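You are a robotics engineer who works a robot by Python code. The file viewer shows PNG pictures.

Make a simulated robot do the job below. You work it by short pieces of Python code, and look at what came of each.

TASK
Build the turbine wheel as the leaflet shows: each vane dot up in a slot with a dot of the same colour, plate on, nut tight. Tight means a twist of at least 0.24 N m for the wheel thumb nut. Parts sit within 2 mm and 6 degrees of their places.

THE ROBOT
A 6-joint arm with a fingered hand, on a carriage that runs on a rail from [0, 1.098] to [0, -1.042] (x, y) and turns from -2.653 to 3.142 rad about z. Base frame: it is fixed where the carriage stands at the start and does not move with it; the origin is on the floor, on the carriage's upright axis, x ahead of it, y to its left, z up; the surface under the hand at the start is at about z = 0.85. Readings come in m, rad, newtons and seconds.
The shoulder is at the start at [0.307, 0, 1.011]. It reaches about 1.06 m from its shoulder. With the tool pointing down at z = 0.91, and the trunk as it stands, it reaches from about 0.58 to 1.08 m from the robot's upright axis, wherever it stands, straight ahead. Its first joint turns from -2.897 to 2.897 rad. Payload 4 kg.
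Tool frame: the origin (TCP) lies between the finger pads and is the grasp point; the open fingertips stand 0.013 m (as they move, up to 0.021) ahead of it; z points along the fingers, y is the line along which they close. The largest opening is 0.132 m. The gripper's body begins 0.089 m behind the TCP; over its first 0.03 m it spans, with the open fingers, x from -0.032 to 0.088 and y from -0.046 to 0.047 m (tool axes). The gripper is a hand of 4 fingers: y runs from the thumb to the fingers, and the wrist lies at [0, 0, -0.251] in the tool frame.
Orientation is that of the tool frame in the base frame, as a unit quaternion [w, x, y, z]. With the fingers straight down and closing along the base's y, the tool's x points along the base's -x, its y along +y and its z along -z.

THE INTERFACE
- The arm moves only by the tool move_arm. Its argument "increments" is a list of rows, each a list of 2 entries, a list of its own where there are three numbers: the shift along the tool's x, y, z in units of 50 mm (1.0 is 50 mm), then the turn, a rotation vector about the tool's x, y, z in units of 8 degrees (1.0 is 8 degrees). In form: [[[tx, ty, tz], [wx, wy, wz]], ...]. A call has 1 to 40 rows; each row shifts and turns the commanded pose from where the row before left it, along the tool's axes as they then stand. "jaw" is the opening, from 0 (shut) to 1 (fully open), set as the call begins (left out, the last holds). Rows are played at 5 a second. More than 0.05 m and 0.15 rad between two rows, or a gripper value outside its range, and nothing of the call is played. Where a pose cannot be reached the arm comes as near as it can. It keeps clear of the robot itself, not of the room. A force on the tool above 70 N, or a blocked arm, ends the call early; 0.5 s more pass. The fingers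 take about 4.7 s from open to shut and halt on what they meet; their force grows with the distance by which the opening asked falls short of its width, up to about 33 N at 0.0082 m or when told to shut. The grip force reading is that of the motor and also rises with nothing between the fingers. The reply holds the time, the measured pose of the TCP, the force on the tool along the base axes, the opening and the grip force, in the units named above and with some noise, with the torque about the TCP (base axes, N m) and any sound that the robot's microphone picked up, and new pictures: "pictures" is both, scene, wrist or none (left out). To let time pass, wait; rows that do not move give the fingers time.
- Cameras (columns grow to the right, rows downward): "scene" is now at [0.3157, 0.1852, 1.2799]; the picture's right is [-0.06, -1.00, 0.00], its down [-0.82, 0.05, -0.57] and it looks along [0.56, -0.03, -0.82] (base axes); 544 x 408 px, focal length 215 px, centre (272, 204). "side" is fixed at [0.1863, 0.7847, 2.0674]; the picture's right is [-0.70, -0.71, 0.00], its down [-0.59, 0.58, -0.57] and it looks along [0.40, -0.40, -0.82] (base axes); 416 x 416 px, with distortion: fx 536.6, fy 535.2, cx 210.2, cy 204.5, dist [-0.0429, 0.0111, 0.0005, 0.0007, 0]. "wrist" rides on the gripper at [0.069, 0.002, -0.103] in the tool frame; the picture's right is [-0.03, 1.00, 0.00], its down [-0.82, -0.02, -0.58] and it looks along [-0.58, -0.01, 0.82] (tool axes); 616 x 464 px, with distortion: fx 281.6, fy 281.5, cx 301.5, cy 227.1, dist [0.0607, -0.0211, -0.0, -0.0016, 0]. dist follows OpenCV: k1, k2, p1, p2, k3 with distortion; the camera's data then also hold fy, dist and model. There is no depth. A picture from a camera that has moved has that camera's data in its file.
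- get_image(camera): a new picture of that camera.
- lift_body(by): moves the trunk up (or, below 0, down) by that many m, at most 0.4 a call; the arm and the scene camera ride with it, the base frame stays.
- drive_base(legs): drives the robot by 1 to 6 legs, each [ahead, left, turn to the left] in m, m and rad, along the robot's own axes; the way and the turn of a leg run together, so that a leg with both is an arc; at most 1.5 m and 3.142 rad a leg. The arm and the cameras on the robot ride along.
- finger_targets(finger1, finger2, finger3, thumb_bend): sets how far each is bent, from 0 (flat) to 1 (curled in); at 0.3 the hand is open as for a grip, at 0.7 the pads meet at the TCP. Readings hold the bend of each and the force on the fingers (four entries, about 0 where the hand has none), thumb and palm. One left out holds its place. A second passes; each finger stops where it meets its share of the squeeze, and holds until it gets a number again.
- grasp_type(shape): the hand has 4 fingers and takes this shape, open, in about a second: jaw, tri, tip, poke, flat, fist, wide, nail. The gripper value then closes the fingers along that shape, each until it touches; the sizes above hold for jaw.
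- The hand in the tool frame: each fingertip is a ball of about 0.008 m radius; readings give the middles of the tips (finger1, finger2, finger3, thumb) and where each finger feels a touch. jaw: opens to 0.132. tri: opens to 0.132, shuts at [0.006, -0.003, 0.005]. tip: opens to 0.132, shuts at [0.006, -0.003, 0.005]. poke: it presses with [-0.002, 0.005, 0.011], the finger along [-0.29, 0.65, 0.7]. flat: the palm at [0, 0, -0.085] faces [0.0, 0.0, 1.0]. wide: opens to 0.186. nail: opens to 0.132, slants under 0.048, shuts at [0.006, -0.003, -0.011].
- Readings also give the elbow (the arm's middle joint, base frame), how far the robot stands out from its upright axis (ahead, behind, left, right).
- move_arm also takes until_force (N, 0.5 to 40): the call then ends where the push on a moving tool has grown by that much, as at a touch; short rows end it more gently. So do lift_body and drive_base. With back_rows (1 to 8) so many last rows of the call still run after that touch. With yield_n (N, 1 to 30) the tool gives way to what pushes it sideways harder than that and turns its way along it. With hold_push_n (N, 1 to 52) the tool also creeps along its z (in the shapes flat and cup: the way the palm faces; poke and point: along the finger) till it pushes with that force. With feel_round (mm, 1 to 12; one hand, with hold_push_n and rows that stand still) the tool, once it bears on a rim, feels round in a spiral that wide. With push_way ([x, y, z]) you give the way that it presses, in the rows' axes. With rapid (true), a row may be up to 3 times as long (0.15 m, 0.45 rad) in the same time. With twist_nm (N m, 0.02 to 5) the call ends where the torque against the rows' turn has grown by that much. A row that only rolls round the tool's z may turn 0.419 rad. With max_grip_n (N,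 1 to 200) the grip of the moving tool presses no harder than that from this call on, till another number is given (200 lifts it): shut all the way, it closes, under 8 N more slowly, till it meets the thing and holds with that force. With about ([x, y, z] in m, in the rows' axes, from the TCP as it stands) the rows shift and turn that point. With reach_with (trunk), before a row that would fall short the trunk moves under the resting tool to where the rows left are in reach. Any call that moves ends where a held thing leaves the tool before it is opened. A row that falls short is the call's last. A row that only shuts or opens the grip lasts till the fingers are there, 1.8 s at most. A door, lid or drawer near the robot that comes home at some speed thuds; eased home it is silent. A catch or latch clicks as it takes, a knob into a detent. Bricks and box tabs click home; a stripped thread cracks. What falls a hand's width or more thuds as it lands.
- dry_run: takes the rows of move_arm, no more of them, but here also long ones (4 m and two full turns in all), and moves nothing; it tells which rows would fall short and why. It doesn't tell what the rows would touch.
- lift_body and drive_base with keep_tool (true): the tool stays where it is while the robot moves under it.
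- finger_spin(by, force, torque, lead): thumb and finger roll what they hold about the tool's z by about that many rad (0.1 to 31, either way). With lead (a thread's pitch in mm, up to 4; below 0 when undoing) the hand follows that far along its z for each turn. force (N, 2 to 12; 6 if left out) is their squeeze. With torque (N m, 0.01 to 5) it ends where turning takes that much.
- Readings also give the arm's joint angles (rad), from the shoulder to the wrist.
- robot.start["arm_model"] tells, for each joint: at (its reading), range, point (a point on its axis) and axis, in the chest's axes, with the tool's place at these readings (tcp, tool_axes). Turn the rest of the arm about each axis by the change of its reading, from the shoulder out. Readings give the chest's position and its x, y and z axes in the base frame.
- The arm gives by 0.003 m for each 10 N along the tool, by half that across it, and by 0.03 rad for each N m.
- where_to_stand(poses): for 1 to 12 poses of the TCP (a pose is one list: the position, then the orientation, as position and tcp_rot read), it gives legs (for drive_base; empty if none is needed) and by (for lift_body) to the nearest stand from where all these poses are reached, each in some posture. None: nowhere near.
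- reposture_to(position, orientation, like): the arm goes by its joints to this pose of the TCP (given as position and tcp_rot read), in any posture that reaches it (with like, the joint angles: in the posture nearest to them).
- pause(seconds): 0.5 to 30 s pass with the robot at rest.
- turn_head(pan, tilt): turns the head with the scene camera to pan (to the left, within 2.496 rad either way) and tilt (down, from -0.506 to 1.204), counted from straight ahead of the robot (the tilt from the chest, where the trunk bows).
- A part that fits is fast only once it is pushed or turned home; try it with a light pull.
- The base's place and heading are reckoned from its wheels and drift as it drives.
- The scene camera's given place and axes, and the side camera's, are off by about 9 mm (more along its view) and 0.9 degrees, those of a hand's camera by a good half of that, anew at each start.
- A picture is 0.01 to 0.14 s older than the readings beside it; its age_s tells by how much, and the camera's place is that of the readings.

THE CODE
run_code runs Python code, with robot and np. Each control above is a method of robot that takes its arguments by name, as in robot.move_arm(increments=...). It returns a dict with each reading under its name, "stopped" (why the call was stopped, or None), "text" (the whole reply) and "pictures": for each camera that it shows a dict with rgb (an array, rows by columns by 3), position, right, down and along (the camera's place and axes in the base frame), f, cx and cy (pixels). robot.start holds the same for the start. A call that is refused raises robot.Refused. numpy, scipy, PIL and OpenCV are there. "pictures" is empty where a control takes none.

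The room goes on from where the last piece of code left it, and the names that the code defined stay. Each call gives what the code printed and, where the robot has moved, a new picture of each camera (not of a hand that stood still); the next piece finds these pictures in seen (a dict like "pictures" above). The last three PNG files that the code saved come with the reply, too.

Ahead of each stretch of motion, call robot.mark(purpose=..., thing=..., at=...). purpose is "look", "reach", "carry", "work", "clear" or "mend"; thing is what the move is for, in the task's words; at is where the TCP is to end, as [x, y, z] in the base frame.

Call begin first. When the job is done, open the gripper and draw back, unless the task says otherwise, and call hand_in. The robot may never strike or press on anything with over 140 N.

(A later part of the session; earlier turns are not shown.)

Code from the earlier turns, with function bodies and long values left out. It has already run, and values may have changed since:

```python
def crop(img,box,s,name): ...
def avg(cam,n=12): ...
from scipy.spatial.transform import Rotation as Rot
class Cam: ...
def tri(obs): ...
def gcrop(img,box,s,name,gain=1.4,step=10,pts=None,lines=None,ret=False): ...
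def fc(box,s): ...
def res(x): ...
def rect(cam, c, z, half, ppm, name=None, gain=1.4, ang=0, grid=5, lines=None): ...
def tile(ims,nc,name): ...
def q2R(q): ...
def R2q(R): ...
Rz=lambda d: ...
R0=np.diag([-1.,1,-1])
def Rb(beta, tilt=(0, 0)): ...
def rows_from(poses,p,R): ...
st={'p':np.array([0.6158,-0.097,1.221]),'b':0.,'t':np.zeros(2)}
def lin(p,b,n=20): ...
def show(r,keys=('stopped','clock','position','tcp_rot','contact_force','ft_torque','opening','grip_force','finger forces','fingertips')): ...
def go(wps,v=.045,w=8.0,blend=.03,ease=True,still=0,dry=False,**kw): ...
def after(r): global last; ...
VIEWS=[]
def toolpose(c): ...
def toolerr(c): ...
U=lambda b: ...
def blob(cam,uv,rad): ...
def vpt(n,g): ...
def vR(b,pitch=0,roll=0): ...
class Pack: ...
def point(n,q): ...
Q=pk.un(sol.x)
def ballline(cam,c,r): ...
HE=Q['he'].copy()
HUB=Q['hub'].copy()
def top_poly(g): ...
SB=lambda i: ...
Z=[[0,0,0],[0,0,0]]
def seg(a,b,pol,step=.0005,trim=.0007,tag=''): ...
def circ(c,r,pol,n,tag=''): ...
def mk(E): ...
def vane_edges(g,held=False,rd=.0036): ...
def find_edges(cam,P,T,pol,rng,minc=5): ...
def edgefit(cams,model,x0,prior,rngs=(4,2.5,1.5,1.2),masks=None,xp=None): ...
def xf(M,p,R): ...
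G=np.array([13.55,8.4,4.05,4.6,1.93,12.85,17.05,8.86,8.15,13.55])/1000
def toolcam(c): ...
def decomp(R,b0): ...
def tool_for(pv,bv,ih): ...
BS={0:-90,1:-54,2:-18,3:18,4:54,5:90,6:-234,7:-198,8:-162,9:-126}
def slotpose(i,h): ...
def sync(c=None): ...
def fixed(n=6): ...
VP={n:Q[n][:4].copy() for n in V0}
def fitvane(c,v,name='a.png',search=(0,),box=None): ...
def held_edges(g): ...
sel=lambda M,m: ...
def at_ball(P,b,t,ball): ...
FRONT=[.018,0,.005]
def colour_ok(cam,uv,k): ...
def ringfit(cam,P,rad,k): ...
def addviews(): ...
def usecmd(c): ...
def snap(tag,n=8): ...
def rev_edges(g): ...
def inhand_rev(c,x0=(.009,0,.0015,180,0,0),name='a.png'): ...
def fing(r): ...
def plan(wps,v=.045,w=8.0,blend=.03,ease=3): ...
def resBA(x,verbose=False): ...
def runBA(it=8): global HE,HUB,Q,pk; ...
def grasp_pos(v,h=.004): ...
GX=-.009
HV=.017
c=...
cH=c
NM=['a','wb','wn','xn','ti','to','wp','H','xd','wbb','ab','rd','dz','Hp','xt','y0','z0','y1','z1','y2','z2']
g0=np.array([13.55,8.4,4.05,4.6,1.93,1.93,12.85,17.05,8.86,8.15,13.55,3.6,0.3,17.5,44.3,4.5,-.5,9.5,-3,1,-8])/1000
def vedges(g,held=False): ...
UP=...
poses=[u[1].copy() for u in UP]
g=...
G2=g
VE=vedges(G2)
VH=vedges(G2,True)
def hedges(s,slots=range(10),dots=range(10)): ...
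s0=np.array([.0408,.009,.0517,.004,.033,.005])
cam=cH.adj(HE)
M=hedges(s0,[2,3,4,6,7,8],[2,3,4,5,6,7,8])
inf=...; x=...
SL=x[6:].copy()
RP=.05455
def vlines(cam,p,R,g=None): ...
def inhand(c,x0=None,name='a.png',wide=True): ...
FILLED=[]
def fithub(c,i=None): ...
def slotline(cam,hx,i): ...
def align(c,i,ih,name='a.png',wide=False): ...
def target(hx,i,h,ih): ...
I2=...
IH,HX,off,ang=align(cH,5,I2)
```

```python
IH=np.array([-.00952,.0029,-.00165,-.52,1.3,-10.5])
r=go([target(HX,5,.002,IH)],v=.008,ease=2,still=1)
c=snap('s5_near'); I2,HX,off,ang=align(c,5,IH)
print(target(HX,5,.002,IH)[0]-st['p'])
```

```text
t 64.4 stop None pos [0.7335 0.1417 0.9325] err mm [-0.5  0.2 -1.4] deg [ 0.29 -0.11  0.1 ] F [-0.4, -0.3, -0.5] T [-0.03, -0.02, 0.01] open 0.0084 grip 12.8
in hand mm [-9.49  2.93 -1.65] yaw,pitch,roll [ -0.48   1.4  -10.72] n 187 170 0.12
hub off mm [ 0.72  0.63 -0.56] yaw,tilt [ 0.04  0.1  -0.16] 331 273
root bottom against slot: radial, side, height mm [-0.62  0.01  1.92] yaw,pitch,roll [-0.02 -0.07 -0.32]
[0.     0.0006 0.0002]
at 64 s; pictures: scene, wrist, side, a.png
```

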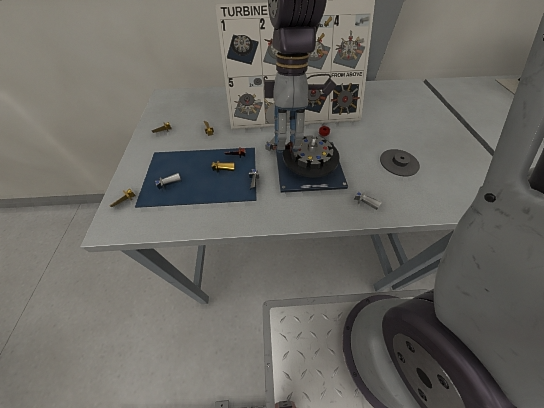

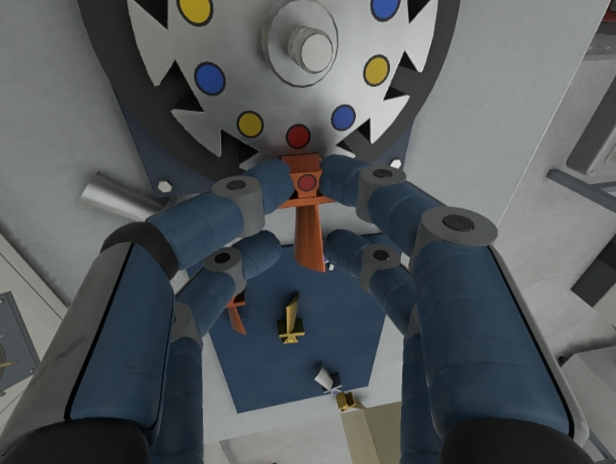

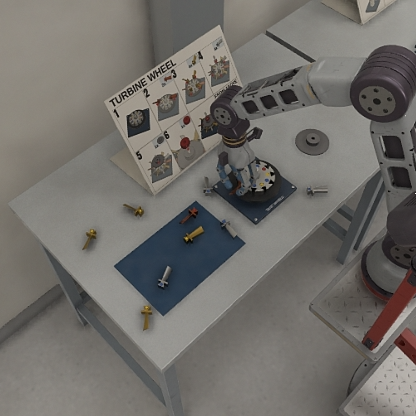

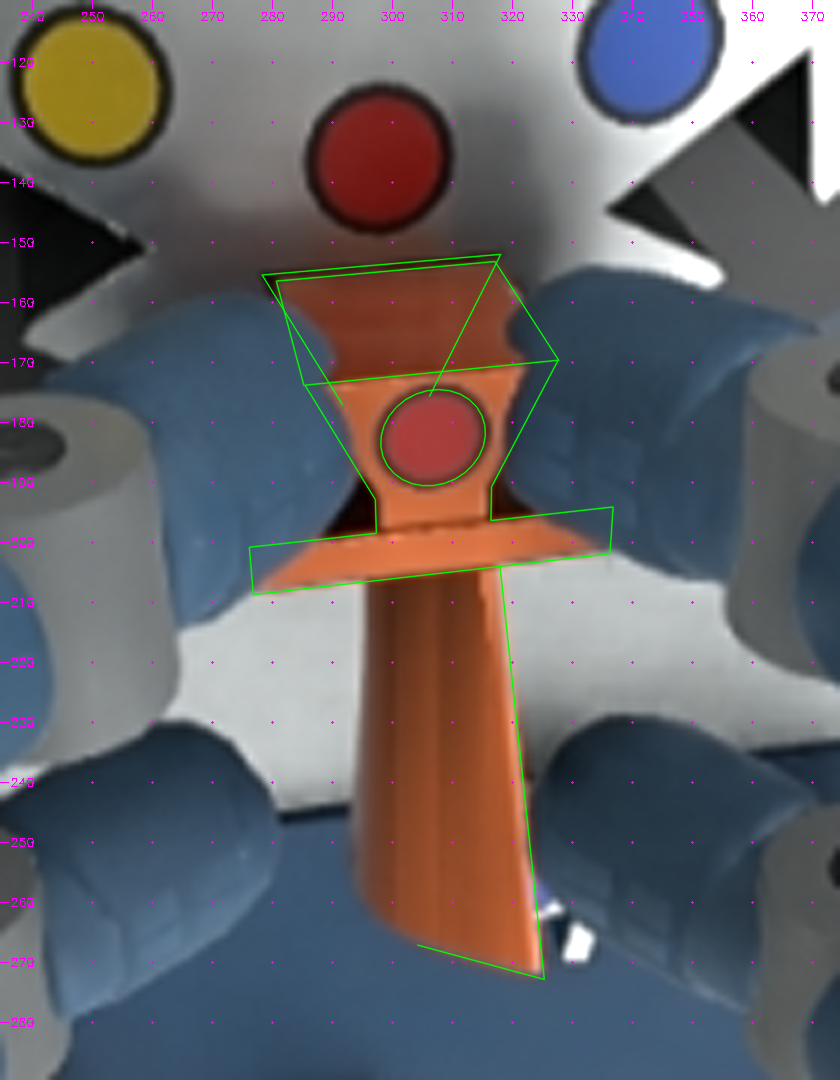

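```python
def stopped_z(r):
    if r['stopped']:
        if 'row\'s line' in r['stopped']: st['p'][2]=r['position'][2]
        else: sync()
T=target(HX,5,.0015,IH); T=(T[0]+.0001*U(90),st['b'],st['t'])
r=go([T,(T[0]-[0,0,.011],T[1])],v=.0015,ease=2,blend=.0003,until_force=3); stopped_z(r); fing(r)
c=snap('s5_in'); I2,HX2,off,ang=align(c,5,IH,wide=True)
```

```text
t 66.5 stop stopped in row 8: the force on the tool changed by as much as was asked; the commanded pose now lies on the row's line, as far along as the tool got pos [0.7332 0.1427 0.9316] err mm [-0.8  0.4  8.9] deg [-0.22 -0.27 -0.1 ] F [-4.3, 0.4, 11.3] T [-0.23, -0.06, -0.06] open 0.0096 grip 14.9
bend [0.68, 0.64, 0.64, 0.69] forces [8.9, 0.0, 0.0, 0.0, 21.1, 0.0] meanF None
tips [[18.5, 10.6, 5.8], [-18.6, 18.7, 6.0], [-17.9, -17.2, 4.8], [19.0, -12.9, 6.9]]
touch [[18.4, 6.9, 5.8], None, None, [21.4, -12.4, 11.7]]
in hand mm [-9.2  -1.36 -3.59] yaw,pitch,roll [1.32 3.78 3.03] n 162 127 0.18
hub off mm [ 1.42  0.08 -1.28] yaw,tilt [0.19 0.12 0.02] 307 260
root bottom against slot: radial, side, height mm [ 0.31  0.35 -1.73] yaw,pitch,roll [ 2.02  2.13 13.37]
at 67 s; pictures: scene, wrist, side, a.png
```

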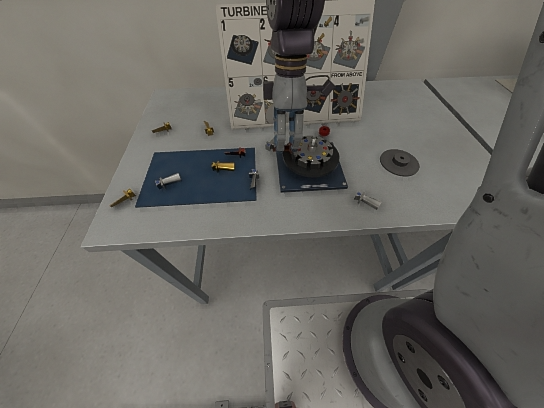

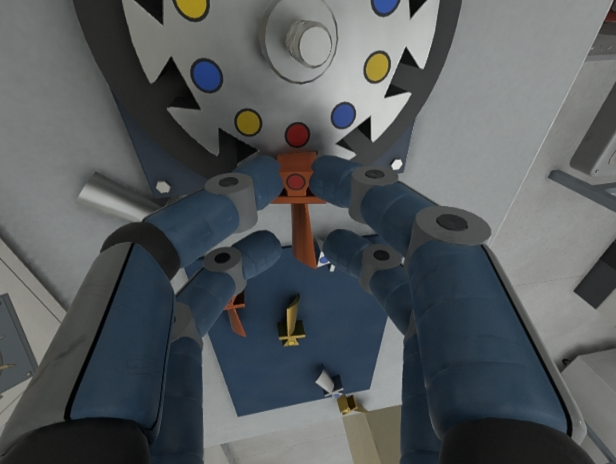

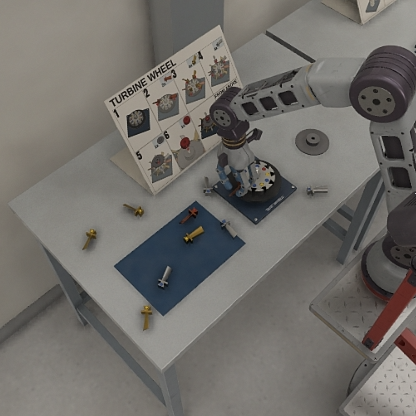

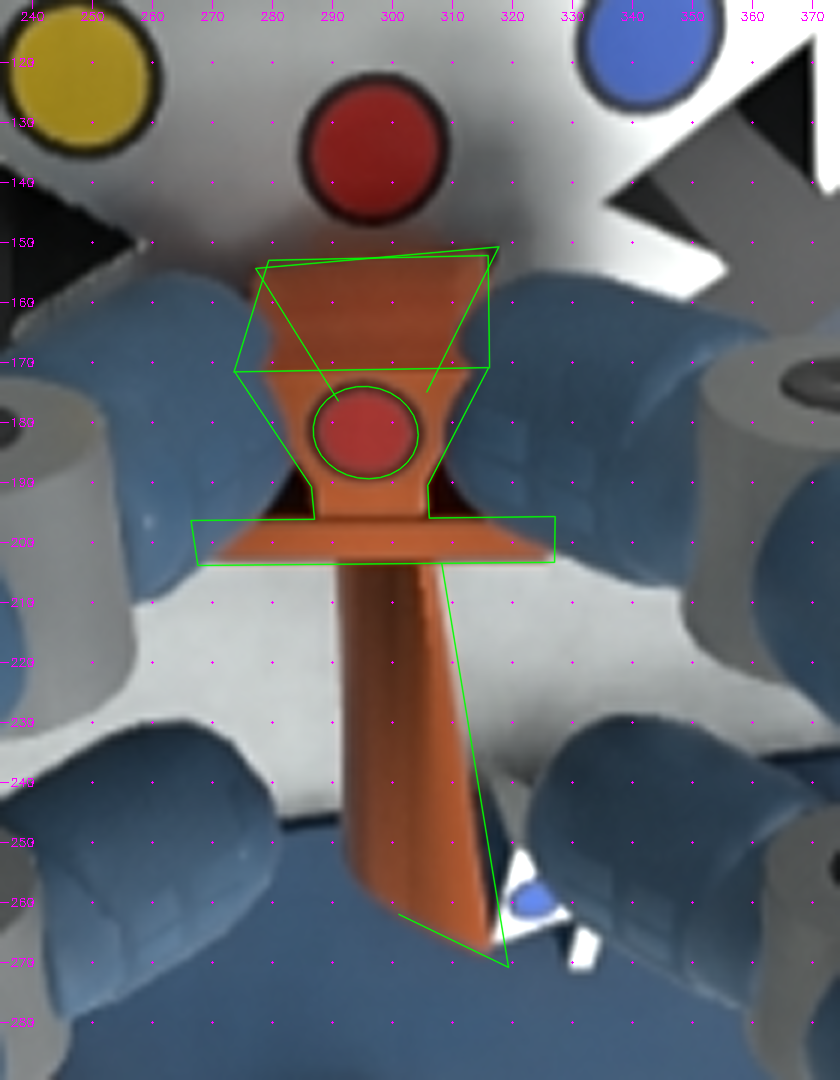

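```python
r=after(robot.pause(seconds=.5)); fing(r)
c=snap('s5_in2'); I2,HX2,off,ang=align(c,5,I2,wide=True)
s_,d_=fixed()
tile([gcrop(s_.rgb,(265,110,335,180),9,None,ret=True),gcrop(d_.rgb,(210,150,280,220),9,None,ret=True)],2,'b.png')
gcrop(c.rgb,(250,130,350,215),11,'c.png',gain=2.2,step=0)
```

```text
t 67.1 stop None pos [0.7324 0.1421 0.9286] err mm [-1.6 -0.2 -3. ] deg [-0.05  0.06 -0.03] F [-1.9, 1.3, 4.1] T [-0.12, 0.0, -0.09] open 0.0089 grip 11.9
bend [0.67, 0.64, 0.64, 0.66] forces [12.1, 0.1, 0.0, 0.0, 11.4, 0.1] meanF [-3.65, -0.01, 6.42]
tips [[18.0, 11.8, 6.8], [-18.6, 18.7, 6.0], [-17.9, -17.2, 4.8], [17.9, -12.0, 3.9]]
touch [[20.1, 8.0, 5.7], None, None, [18.9, -10.4, 5.9]]
in hand mm [-8.03 -0.1  -4.06] yaw,pitch,roll [-0.11  4.43 -2.43] n 186 158 0.18
hub off mm [1.56 0.12 1.37] yaw,tilt [0.2  0.1  0.01] 313 260
root bottom against slot: radial, side, height mm [ 1.28  0.44 -4.72] yaw,pitch,roll [0.73 3.01 7.98]
at 67 s; pictures: scene, wrist, side, a.png, b.png, c.png
```

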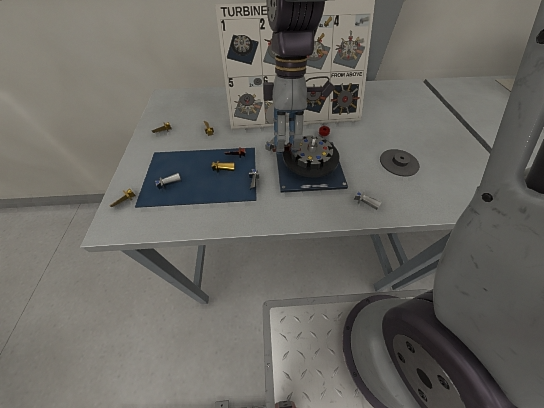

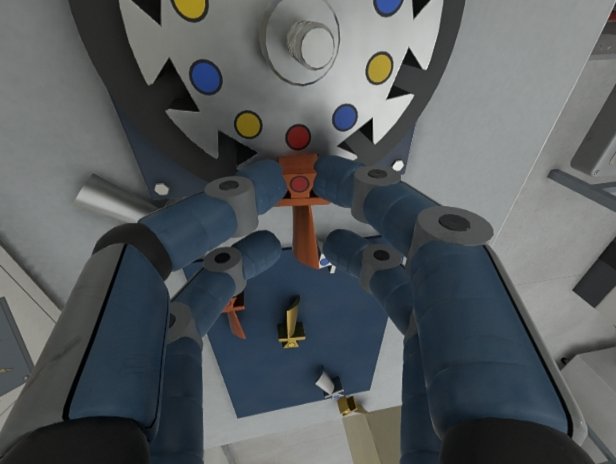

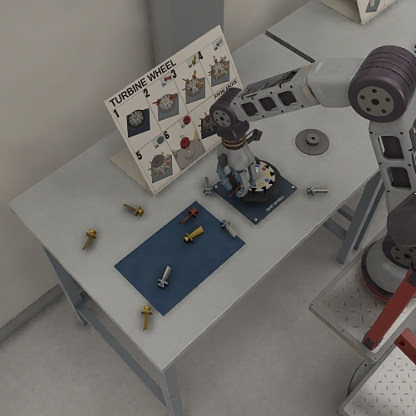

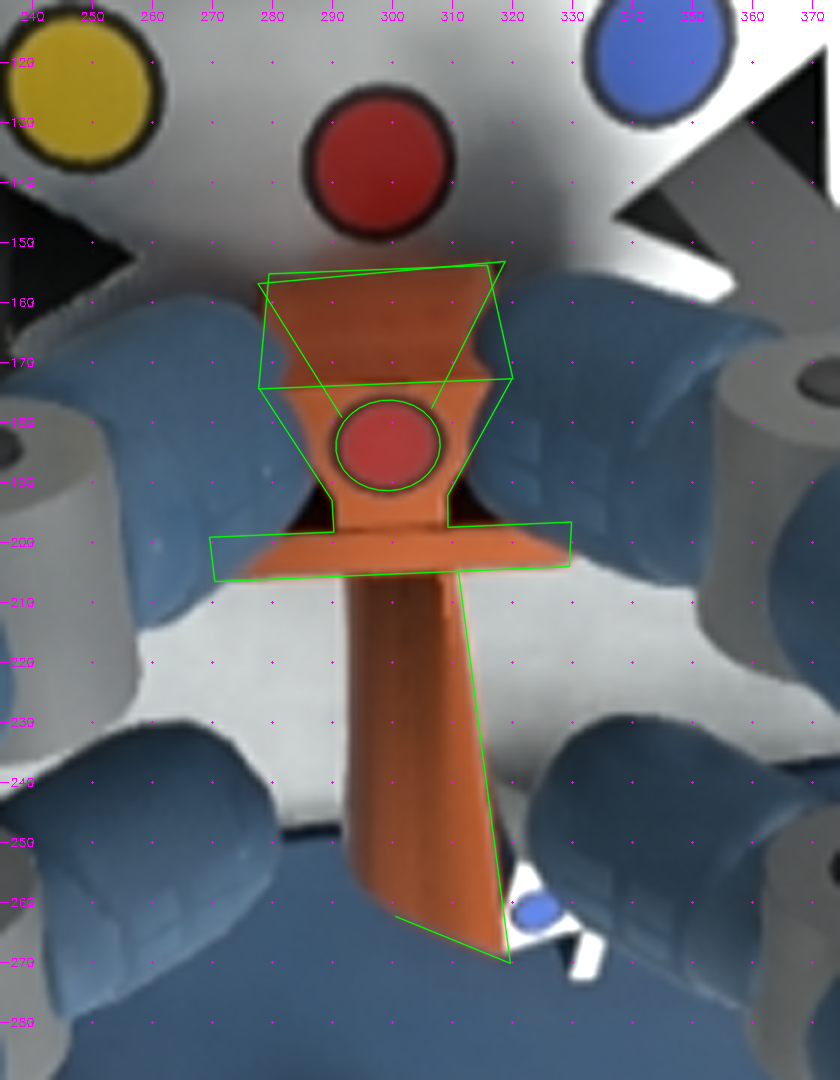

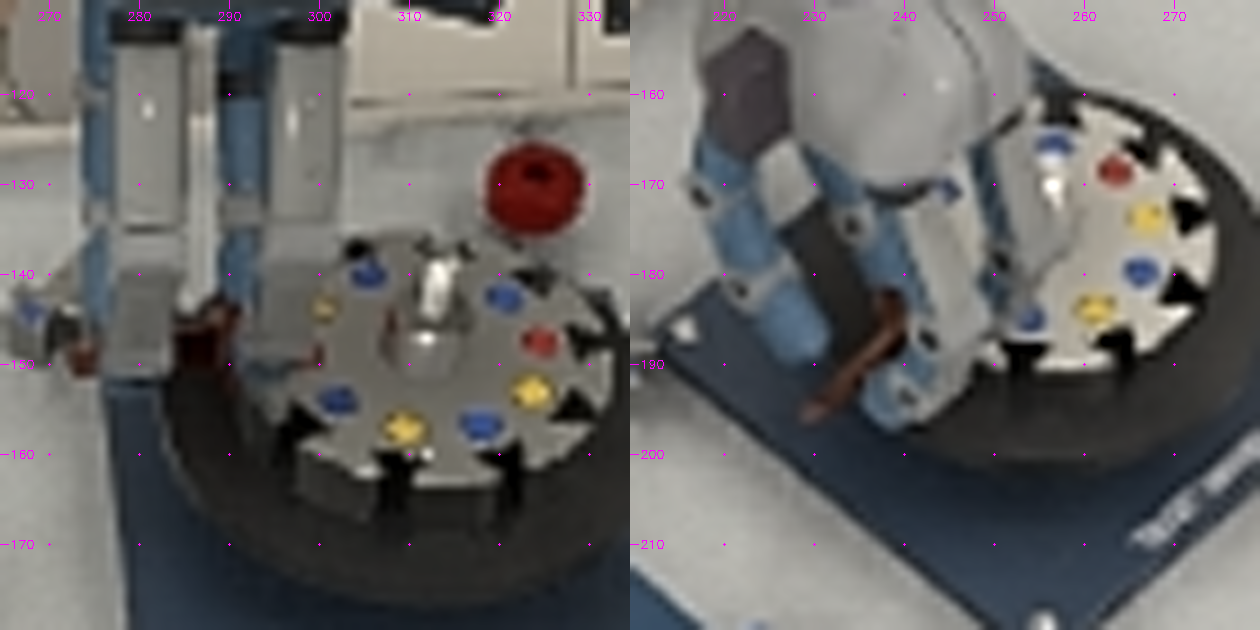

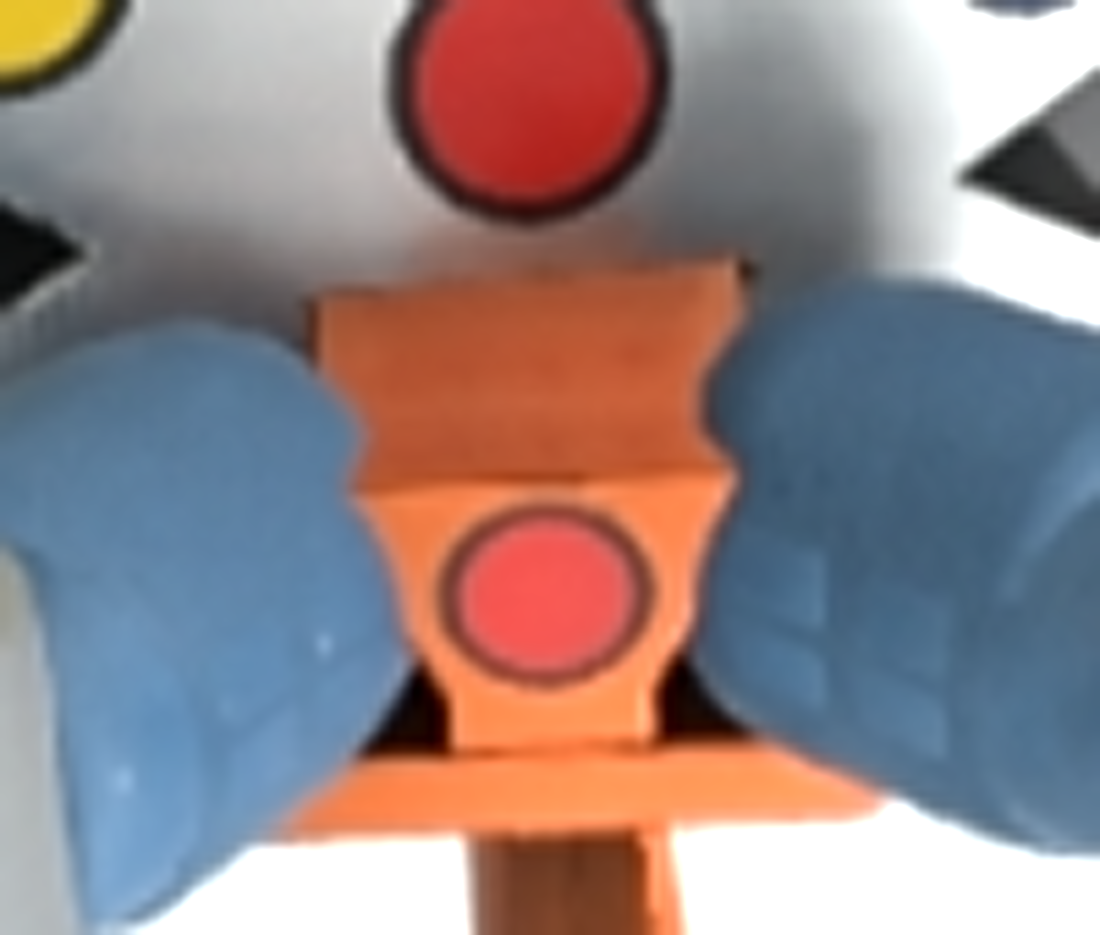

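```python
st['p']=st['p']-(HX2[:3]-HX[:3])*[0,0,1]
piv=HX[:3]+.046*U(90)+[0,0,.002]
t2=st['t']+[7,0]; dR=Rb(st['b'],t2)@Rb(st['b'],st['t']).T
p2=piv+dR@(st['p']-piv)-[0,0,.001]; print(p2-st['p'])
r=go([(p2,st['b'],t2)],v=.002,w=2,ease=2,max_grip_n=18,still=2); fing(r)
c=snap('s5_in3'); I2,HX2,off,ang=align(c,5,I2,wide=True)
```

```text
[-0.0017 -0.     -0.0007]
t 68.6 stop None pos [0.7319 0.1425 0.9283] err mm [-0.4  0.2 -0.6] deg [-0.31 -0.33  0.21] F [-0.8, 2.0, 5.1] T [-0.09, -0.06, 0.01] open 0.0088 grip 13.0
bend [0.66, 0.64, 0.64, 0.69] forces [10.7, 0.0, 0.0, 0.0, 15.4, 0.0] meanF [-0.51, 2.29, 4.57]
tips [[18.2, 12.9, 6.7], [-18.6, 18.7, 6.0], [-17.9, -17.2, 4.8], [19.3, -10.2, 6.8]]
touch [[18.7, 9.8, 5.7], None, None, [19.8, -9.2, 8.3]]
in hand mm [-11.06   0.77  -0.76] yaw,pitch,roll [-2.23  6.14 -3.42] n 177 155 0.16
hub off mm [ 0.31 -0.11 -1.23] yaw,tilt [-0.09  0.27  0.05] 311 248
root bottom against slot: radial, side, height mm [-2.12 -0.67 -1.42] yaw,pitch,roll [-1.46  4.93 -0.14]
at 69 s; pictures: scene, wrist, side, a.png
```

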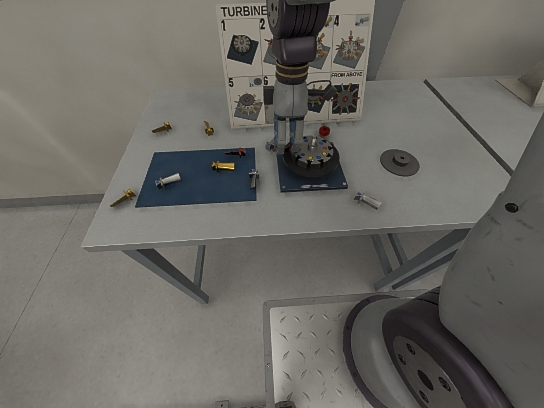

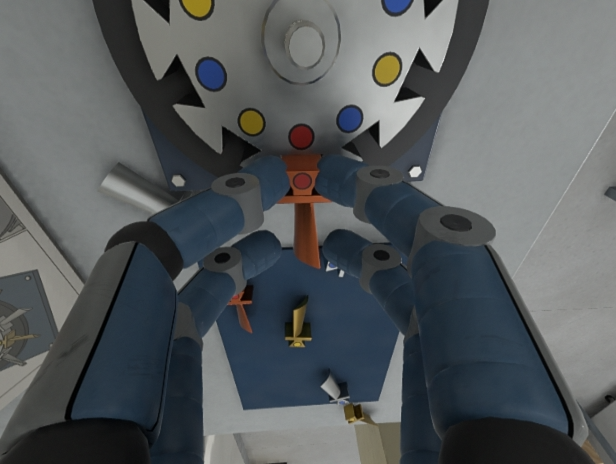

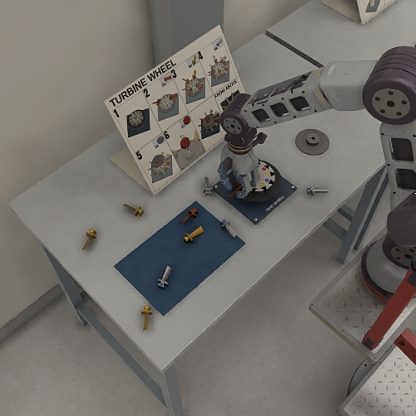

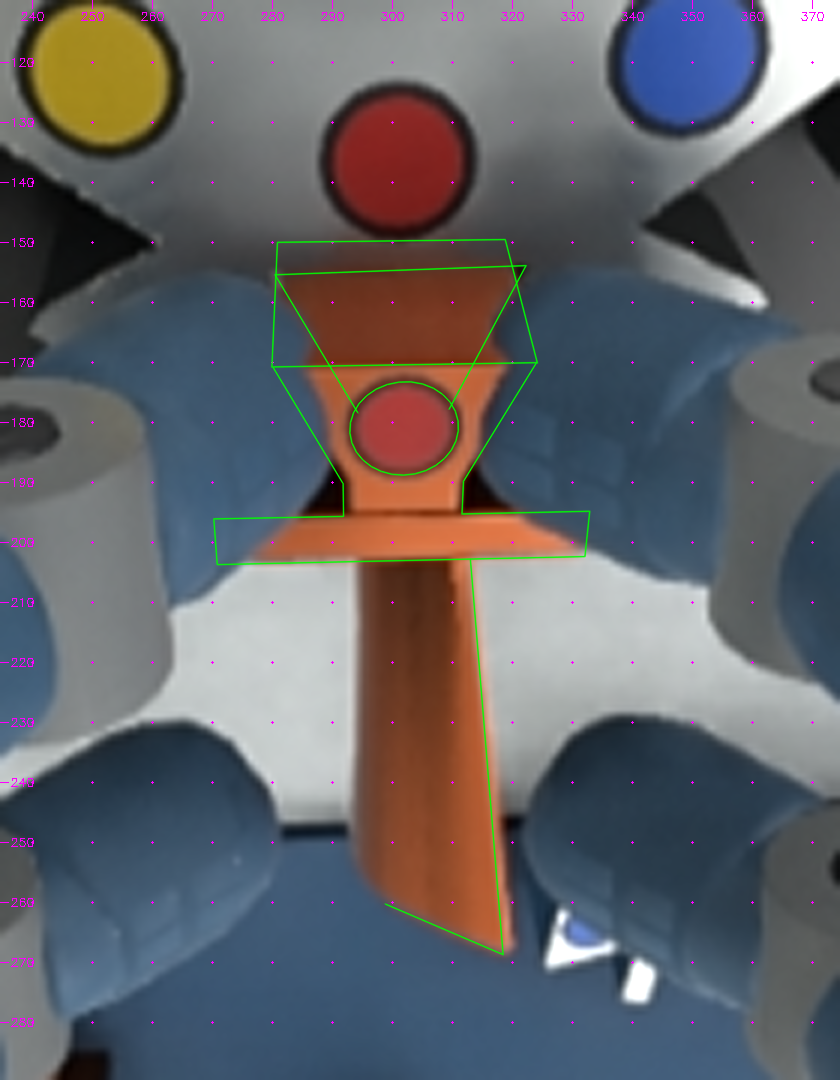

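```python
VS=sel(VE,~np.isin(VE['tag'],['bot','pbot','vert']))
def inslot(c,i,name='a.png',hs=(0,.003,.006,.009,.012)):
    hx=fithub(c,i); cam=c.adj(HE); Rs=vR(*hx[3:])@Rz(BS[i]); best=None
    def pose(x): # radial, side of the root at hub level; height of its top; yaw,pitch,roll
        R=Rs@vR(*x[3:]); return hx[:3]+Rs@np.array([RP-.009+x[0],x[1],0])+R@np.array([.009,0,x[2]]),R
    for h in hs:
      for pt in (0,5):
        x,inf=edgefit([cam],lambda x:xf(VS,*pose(x)),[0,0,h,0,pt,0],[.0004,.0004,.003,2,4,2],rngs=(4,2.5,1.5,1.2),xp=[.0003,0,h,0,pt,0])
        if best is None or inf['inl']>best[1]['inl']: best=(x,inf)
    x,inf=best; print('slot',i,'radial, side, proud mm',(x[:3]*1000).round(2),'yaw,pitch,roll',x[3:].round(1),inf['n'],inf['inl'])
    if name:
        u=cam.proj(pose(x)[0])[0]; gcrop(c.rgb,(u[0]-75,u[1]-75,u[0]+75,u[1]+85),6,name,gain=1.6,lines=vlines(cam,*pose(x))[::3],step=0)
    return x,hx
inslot(c,5,name=None)
r=after(robot.finger_targets(finger1=.652,thumb_bend=.662)); fing(r)
c=snap('s5_in4'); x,_=inslot(c,5)
```

```text
hub off mm [ 0.31 -0.11 -1.23] yaw,tilt [-0.09  0.27  0.05] 311 248
slot 5 radial, side, proud mm [ 0.64 -0.23 12.01] yaw,pitch,roll [-0.3  2.5  1.4] 160 133
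t 69.9 stop None pos [0.7319 0.1412 0.9306] err mm [-0.4 -1.1  1.7] deg [-0.3  -0.5   0.37] F [1.1, 0.8, 9.1] T [-0.15, -0.22, 0.03] open 0.0209 grip 4.6
bend [0.64, 0.64, 0.64, 0.65] forces [1.9, 0.0, 0.0, 0.0, 8.3, 0.0] meanF [0.15, 0.72, 5.17]
tips [[18.1, 17.0, 8.4], [-18.6, 18.7, 6.0], [-17.9, -17.2, 4.8], [19.2, -20.5, 7.7]]
touch [[21.8, 10.1, 7.7], None, None, [21.1, -23.8, 16.0]]
pose differs (array([-0.5 , -0.58,  1.31]), array([-0.3 , -0.57,  0.25]))
hub off mm [-0.7   0.78 -2.72] yaw,tilt [-0.14  0.37  0.07] 314 262
slot 5 radial, side, proud mm [ 0.63 -0.13 11.42] yaw,pitch,roll [ 0.6 12.5  4. ] 204 189
at 70 s; pictures: scene, wrist, side, a.png
```

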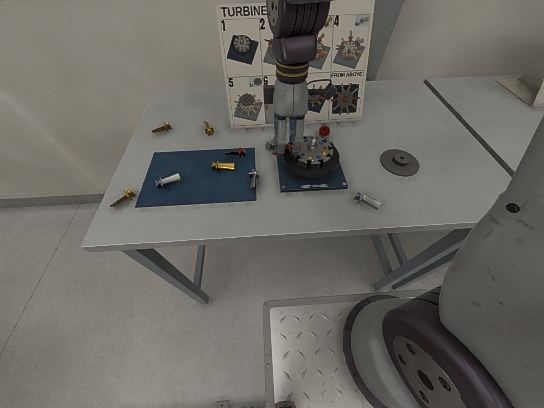

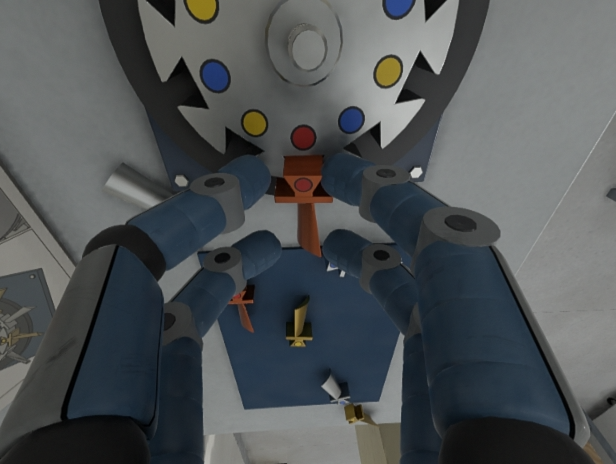

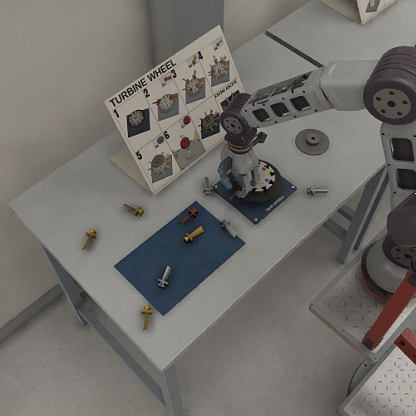

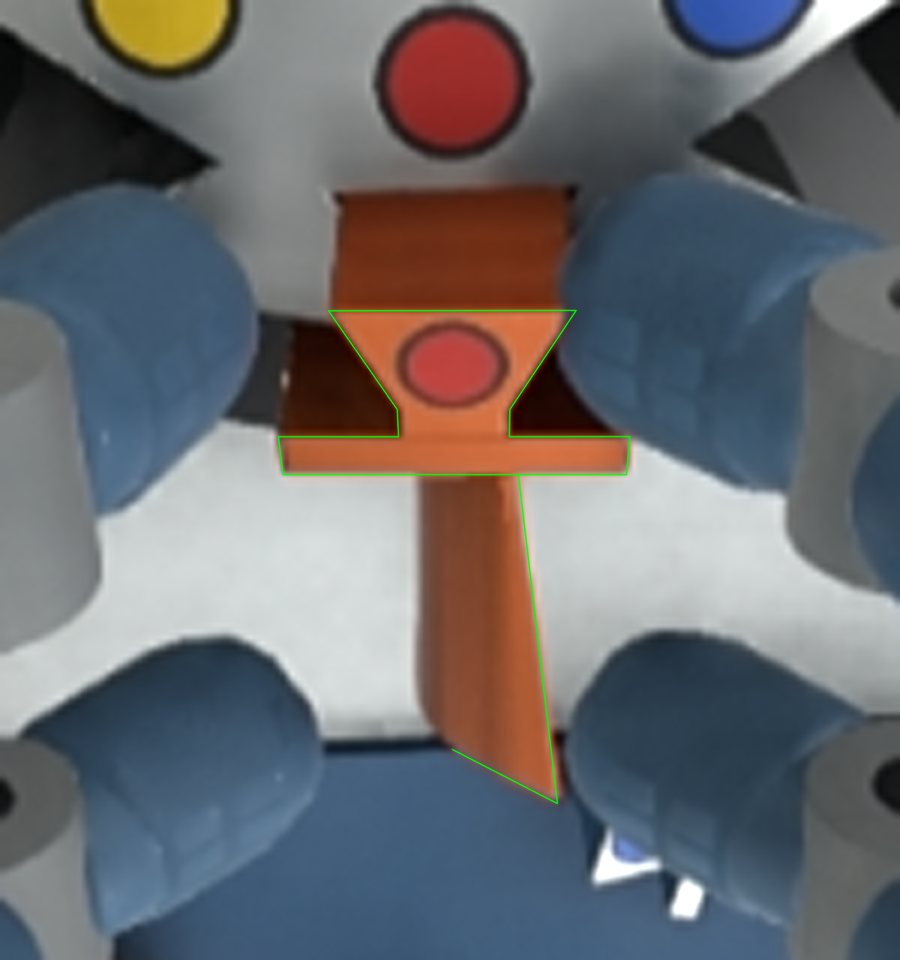

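```python
def ballat(hx,i,r,h,tilt=(0,-8),side=0.):
    b=BS[i]+hx[3]; return at_ball(hx[:3]+r*U(b)+side*U(b+90)+[0,0,h+.008],b,tilt,FRONT)
HX=HUB.copy(); HX[:3]+=[.0005,.0002,-.0006]; HX[3]=0.05
robot.mark(purpose='work',thing='red vane',at=[float(a) for a in ballat(HX,5,.042,0)[0]])
r=go([ballat(HX,5,.045,.0165)],v=.012,jaw=.022/.132); fing(r)
c=snap('s5_above'); x,_=inslot(c,5,hs=(.009,.012))
```

```text
t 71.9 stop None pos [0.7312 0.139  0.9455] err mm [ 0.5 -0.8 -0.3] deg [-0.62  0.25 -0.11] F [0.0, -0.5, 0.7] T [0.0, 0.0, -0.04] open 0.0236 grip 0.1
bend [0.63, 0.64, 0.63, 0.63] forces [0.0, 0.0, 0.0, 0.0, 0.1, 0.0] meanF None
tips [[17.9, 19.3, 5.1], [-18.2, 19.1, 5.0], [-18.0, -18.9, 4.8], [18.6, -19.2, 4.2]]
touch []
pose differs (array([-0.21, -1.83, -1.6 ]), array([-0.52,  0.34, -0.06]))
hub off mm [ 0.1   1.05 -0.11] yaw,tilt [ 0.25 -0.15  0.24] 321 267
slot 5 radial, side, proud mm [ 0.77 -0.09 11.35] yaw,pitch,roll [ 0.4 12.6  2.5] 204 189
at 72 s; pictures: scene, wrist, side, a.png
```

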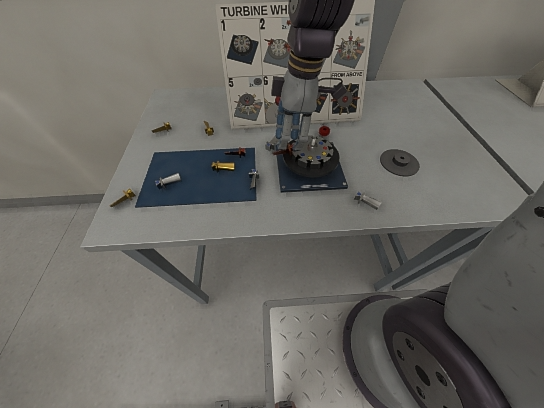

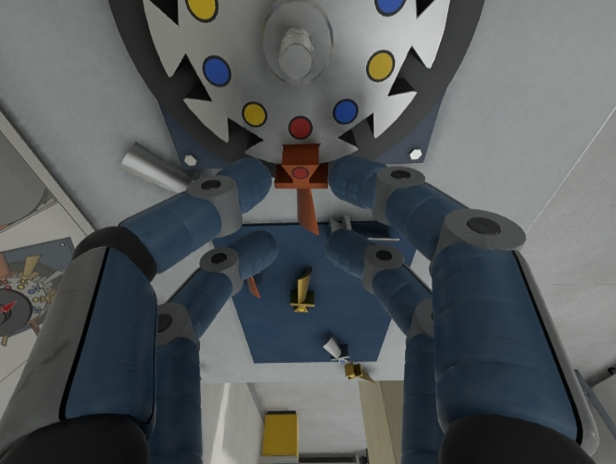

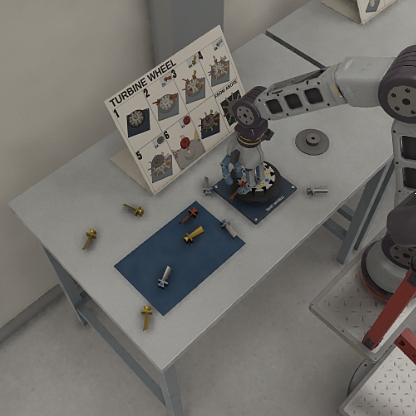

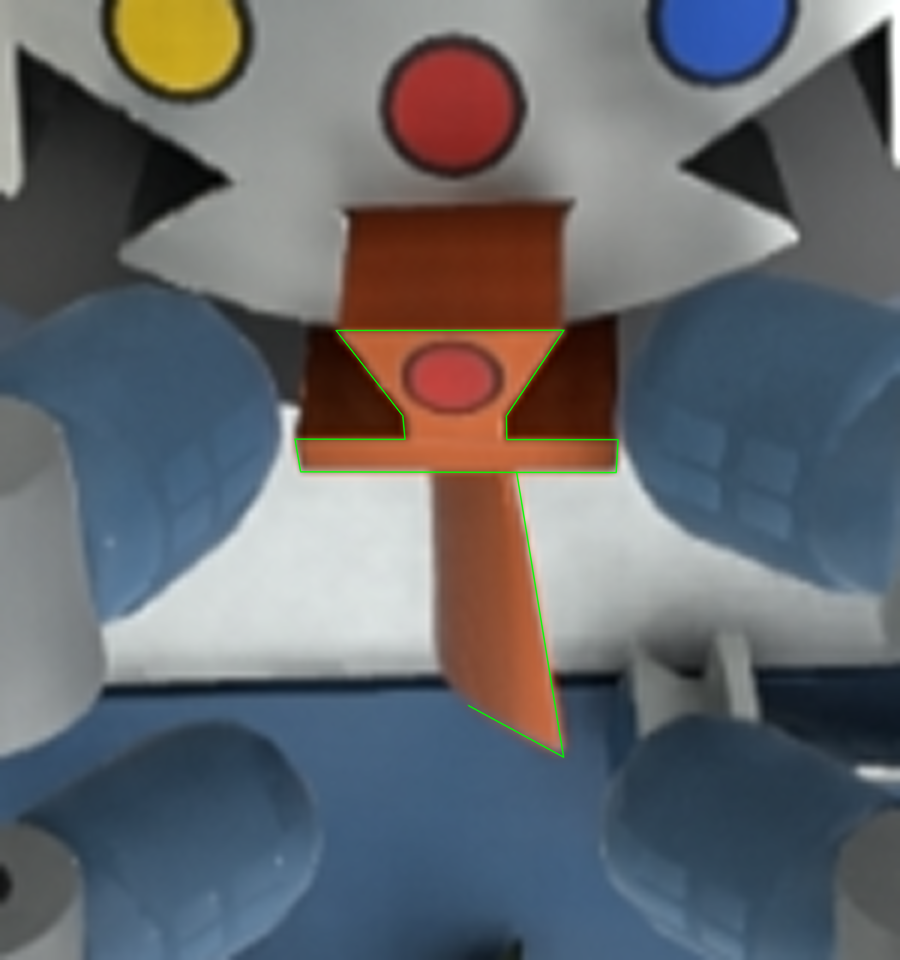

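```python
def go(wps,v=.045,w=8.0,blend=.03,ease=True,still=0,pre=0,dry=False,**kw):
    X=plan(wps,v,w,blend,ease)
    rows=[Z]*pre+rows_from([(x[:3],Rb(x[3],x[4:])) for x in X],st['p'],Rb(st['b'],st['t']))+[Z]*still
    if dry: return robot.dry_run(increments=rows)['text'],len(rows)
    r=robot.move_arm(increments=rows,**kw)
    X=np.vstack([np.r_[st['p'],st['b'],st['t']],X]); x=X[-1]
    if r['stopped'] and "row's line" in r['stopped']:
        s=np.linspace(0,len(X)-1,2000); Y=np.array([np.interp(s,np.arange(len(X)),X[:,k]) for k in range(6)]).T
        x=Y[np.linalg.norm(Y[:,:3]-r['position'],axis=1).argmin()]
    st.update(p=x[:3].copy(),b=x[3],t=x[4:].copy())
    after(r)
    if r['stopped'] and 'measured one' in r['stopped']: sync()
    for l in r['text'].split('\n'):
        if 'sound' in l or 'heard' in l: print(l)
    return r
HX=_.copy()
r=go([ballat(HX,5,.045,.0125),ballat(HX,5,.0425,.005),ballat(HX,5,.0425,-.002)],v=.004,ease=2,pre=3,jaw=0,until_force=7); fing(r)
print('ball bottom over hub',(st['p']+Rb(st['b'],st['t'])@FRONT)[2]-.008-HX[2])
c=snap('s5_press'); gcrop(c.rgb,(220,100,380,270),6,'a.png',gain=1.7)
```

```text
t 75.3 stop stopped in row 9: the force on the tool changed by as much as was asked; the commanded pose now lies on the row's line, as far along as the tool got pos [0.7295 0.1395 0.9292] err mm [-0.5  1.3  0. ] deg [-0.7  -0.32 -0.36] F [0.2, 2.0, 1.6] T [0.01, -0.05, -0.02] open 0.0003 grip 14.1
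bend [0.71, 0.71, 0.71, 0.71] forces [0.1, 0.1, 0.0, 0.1, 0.0, 0.1] meanF None
tips [[17.8, 3.8, 4.7], [-17.7, 6.2, 4.8], [-17.5, -4.4, 6.1], [18.8, -5.7, 4.7]]
touch []
ball bottom over hub -0.0005560195958607128
pose differs (array([0.2 , 1.42, 1.  ]), array([-0.64, -0.2 , -0.27]))
at 75 s; pictures: scene, wrist, side, a.png
```

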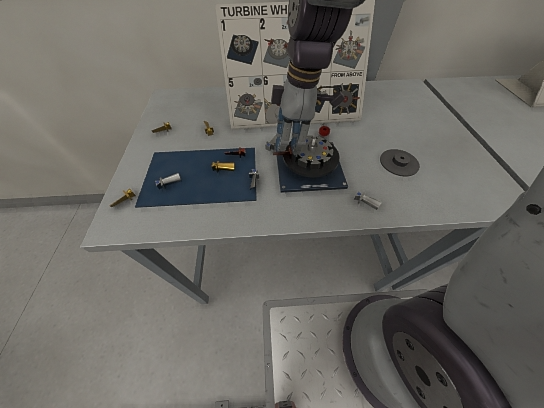

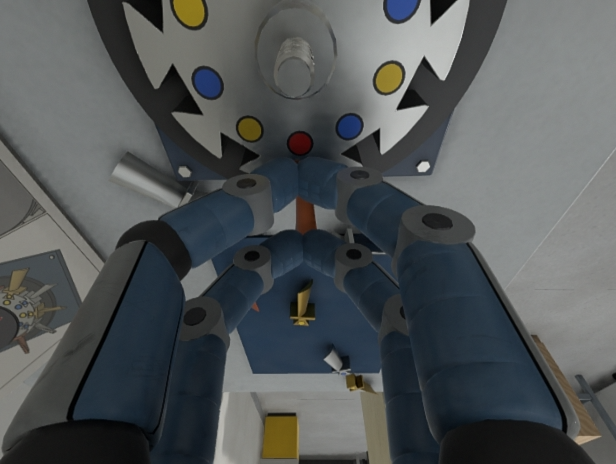

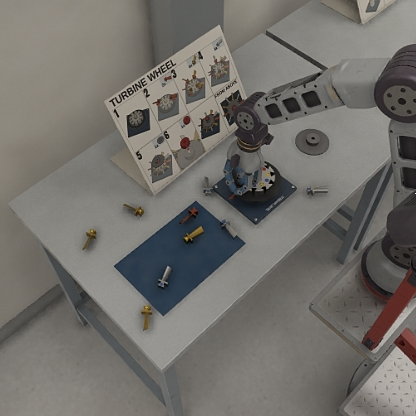

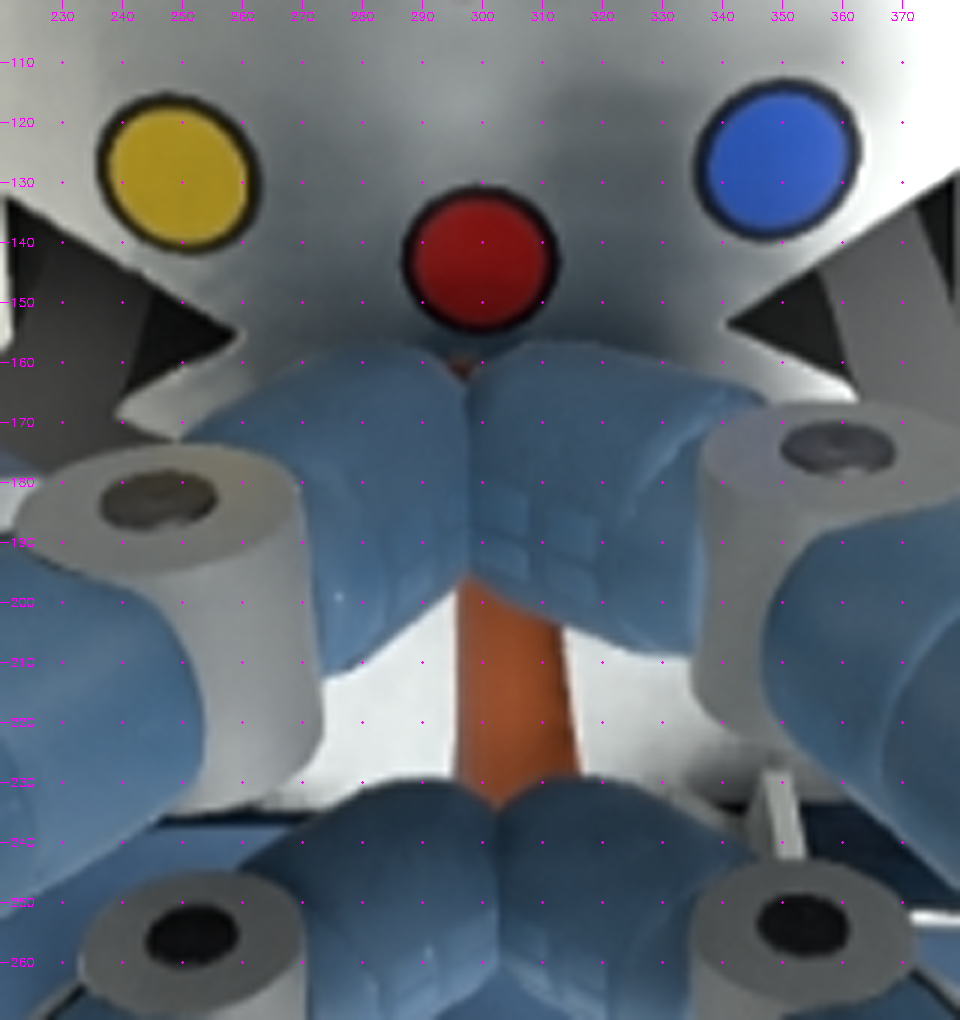

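```python
v=VP['r0']; g=grasp_pos(v)
robot.mark(purpose='reach',thing='red vane',at=[float(a) for a in g])
r=go([(st['p']+[.002,.002,.022],st['b'],(0,-3))],v=.012,jaw=.019/.132,max_grip_n=30); fing(r)
c=snap('s5_done'); FILLED.append(5); x,_=inslot(c,5,hs=(0,.002),name='b.png')
if abs(x[2])<.0015:
    r=go([(g+[-.01,-.03,.075],v[3],(0,0)),(g+[0,0,.022],v[3])],v=.035,still=1); fing(r)
    c=snap('r0_pre')
    def fitvane(c,v,name='a.png',search=(0,-.0015,.0015)):
        cam=c.adj(HE); best=None
        for dx in search:
          for dy in search:
            for db in (0,-3,3):
              if db and (dx or dy): continue
              x,inf=edgefit([cam],lambda x:xf(VE,x[:3],vR(x[3])),v+[dx,dy,0,db],[.004,.004,.0007,8],rngs=(7,5,3.5,2.5,1.5,1.2))
              if best is None or inf['inl']>best[1]['inl']: best=(x,inf)
        x,inf=best; c.q=inf['inl']; print('vane',x,'change',((x-v)[:3]*1000).round(1),(x-v)[3].round(1),inf['n'],inf['inl'],round(inf['med'],2))
        if name:
            u=cam.proj(x[:3])[0]; gcrop(c.rgb,(u[0]-80,u[1]-60,u[0]+80,u[1]+90),4,name,gain=1.7,lines=vlines(cam,x[:3],vR(x[3])),step=0)
        return x
    VP['r0']=fitvane(c,v)
```

```text
t 77.2 stop None pos [0.7327 0.143  0.9517] err mm [0.7 2.8 0.5] deg [-0.89 -0.48 -0.43] F [-0.3, -0.6, -0.7] T [0.01, -0.01, 0.02] open 0.0179 grip 0.1
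bend [0.64, 0.64, 0.64, 0.65] forces [0.0, 0.0, 0.0, 0.1, 0.0, 0.0] meanF None
tips [[18.0, 17.0, 6.0], [-17.8, 17.1, 5.4], [-17.7, -17.2, 5.6], [18.6, -17.2, 5.9]]
touch []
pose differs (array([-0.18,  2.43,  0.74]), array([-0.64, -0.38, -0.34]))
hub off mm [-0.47 -1.84 -1.69] yaw,tilt [0.37 0.27 0.27] 295 258
slot 5 radial, side, proud mm [ 0.54  0.05 -2.63] yaw,pitch,roll [-0.6 -1.4 -1.2] 201 156
at 77 s; pictures: scene, wrist, side, b.png
```

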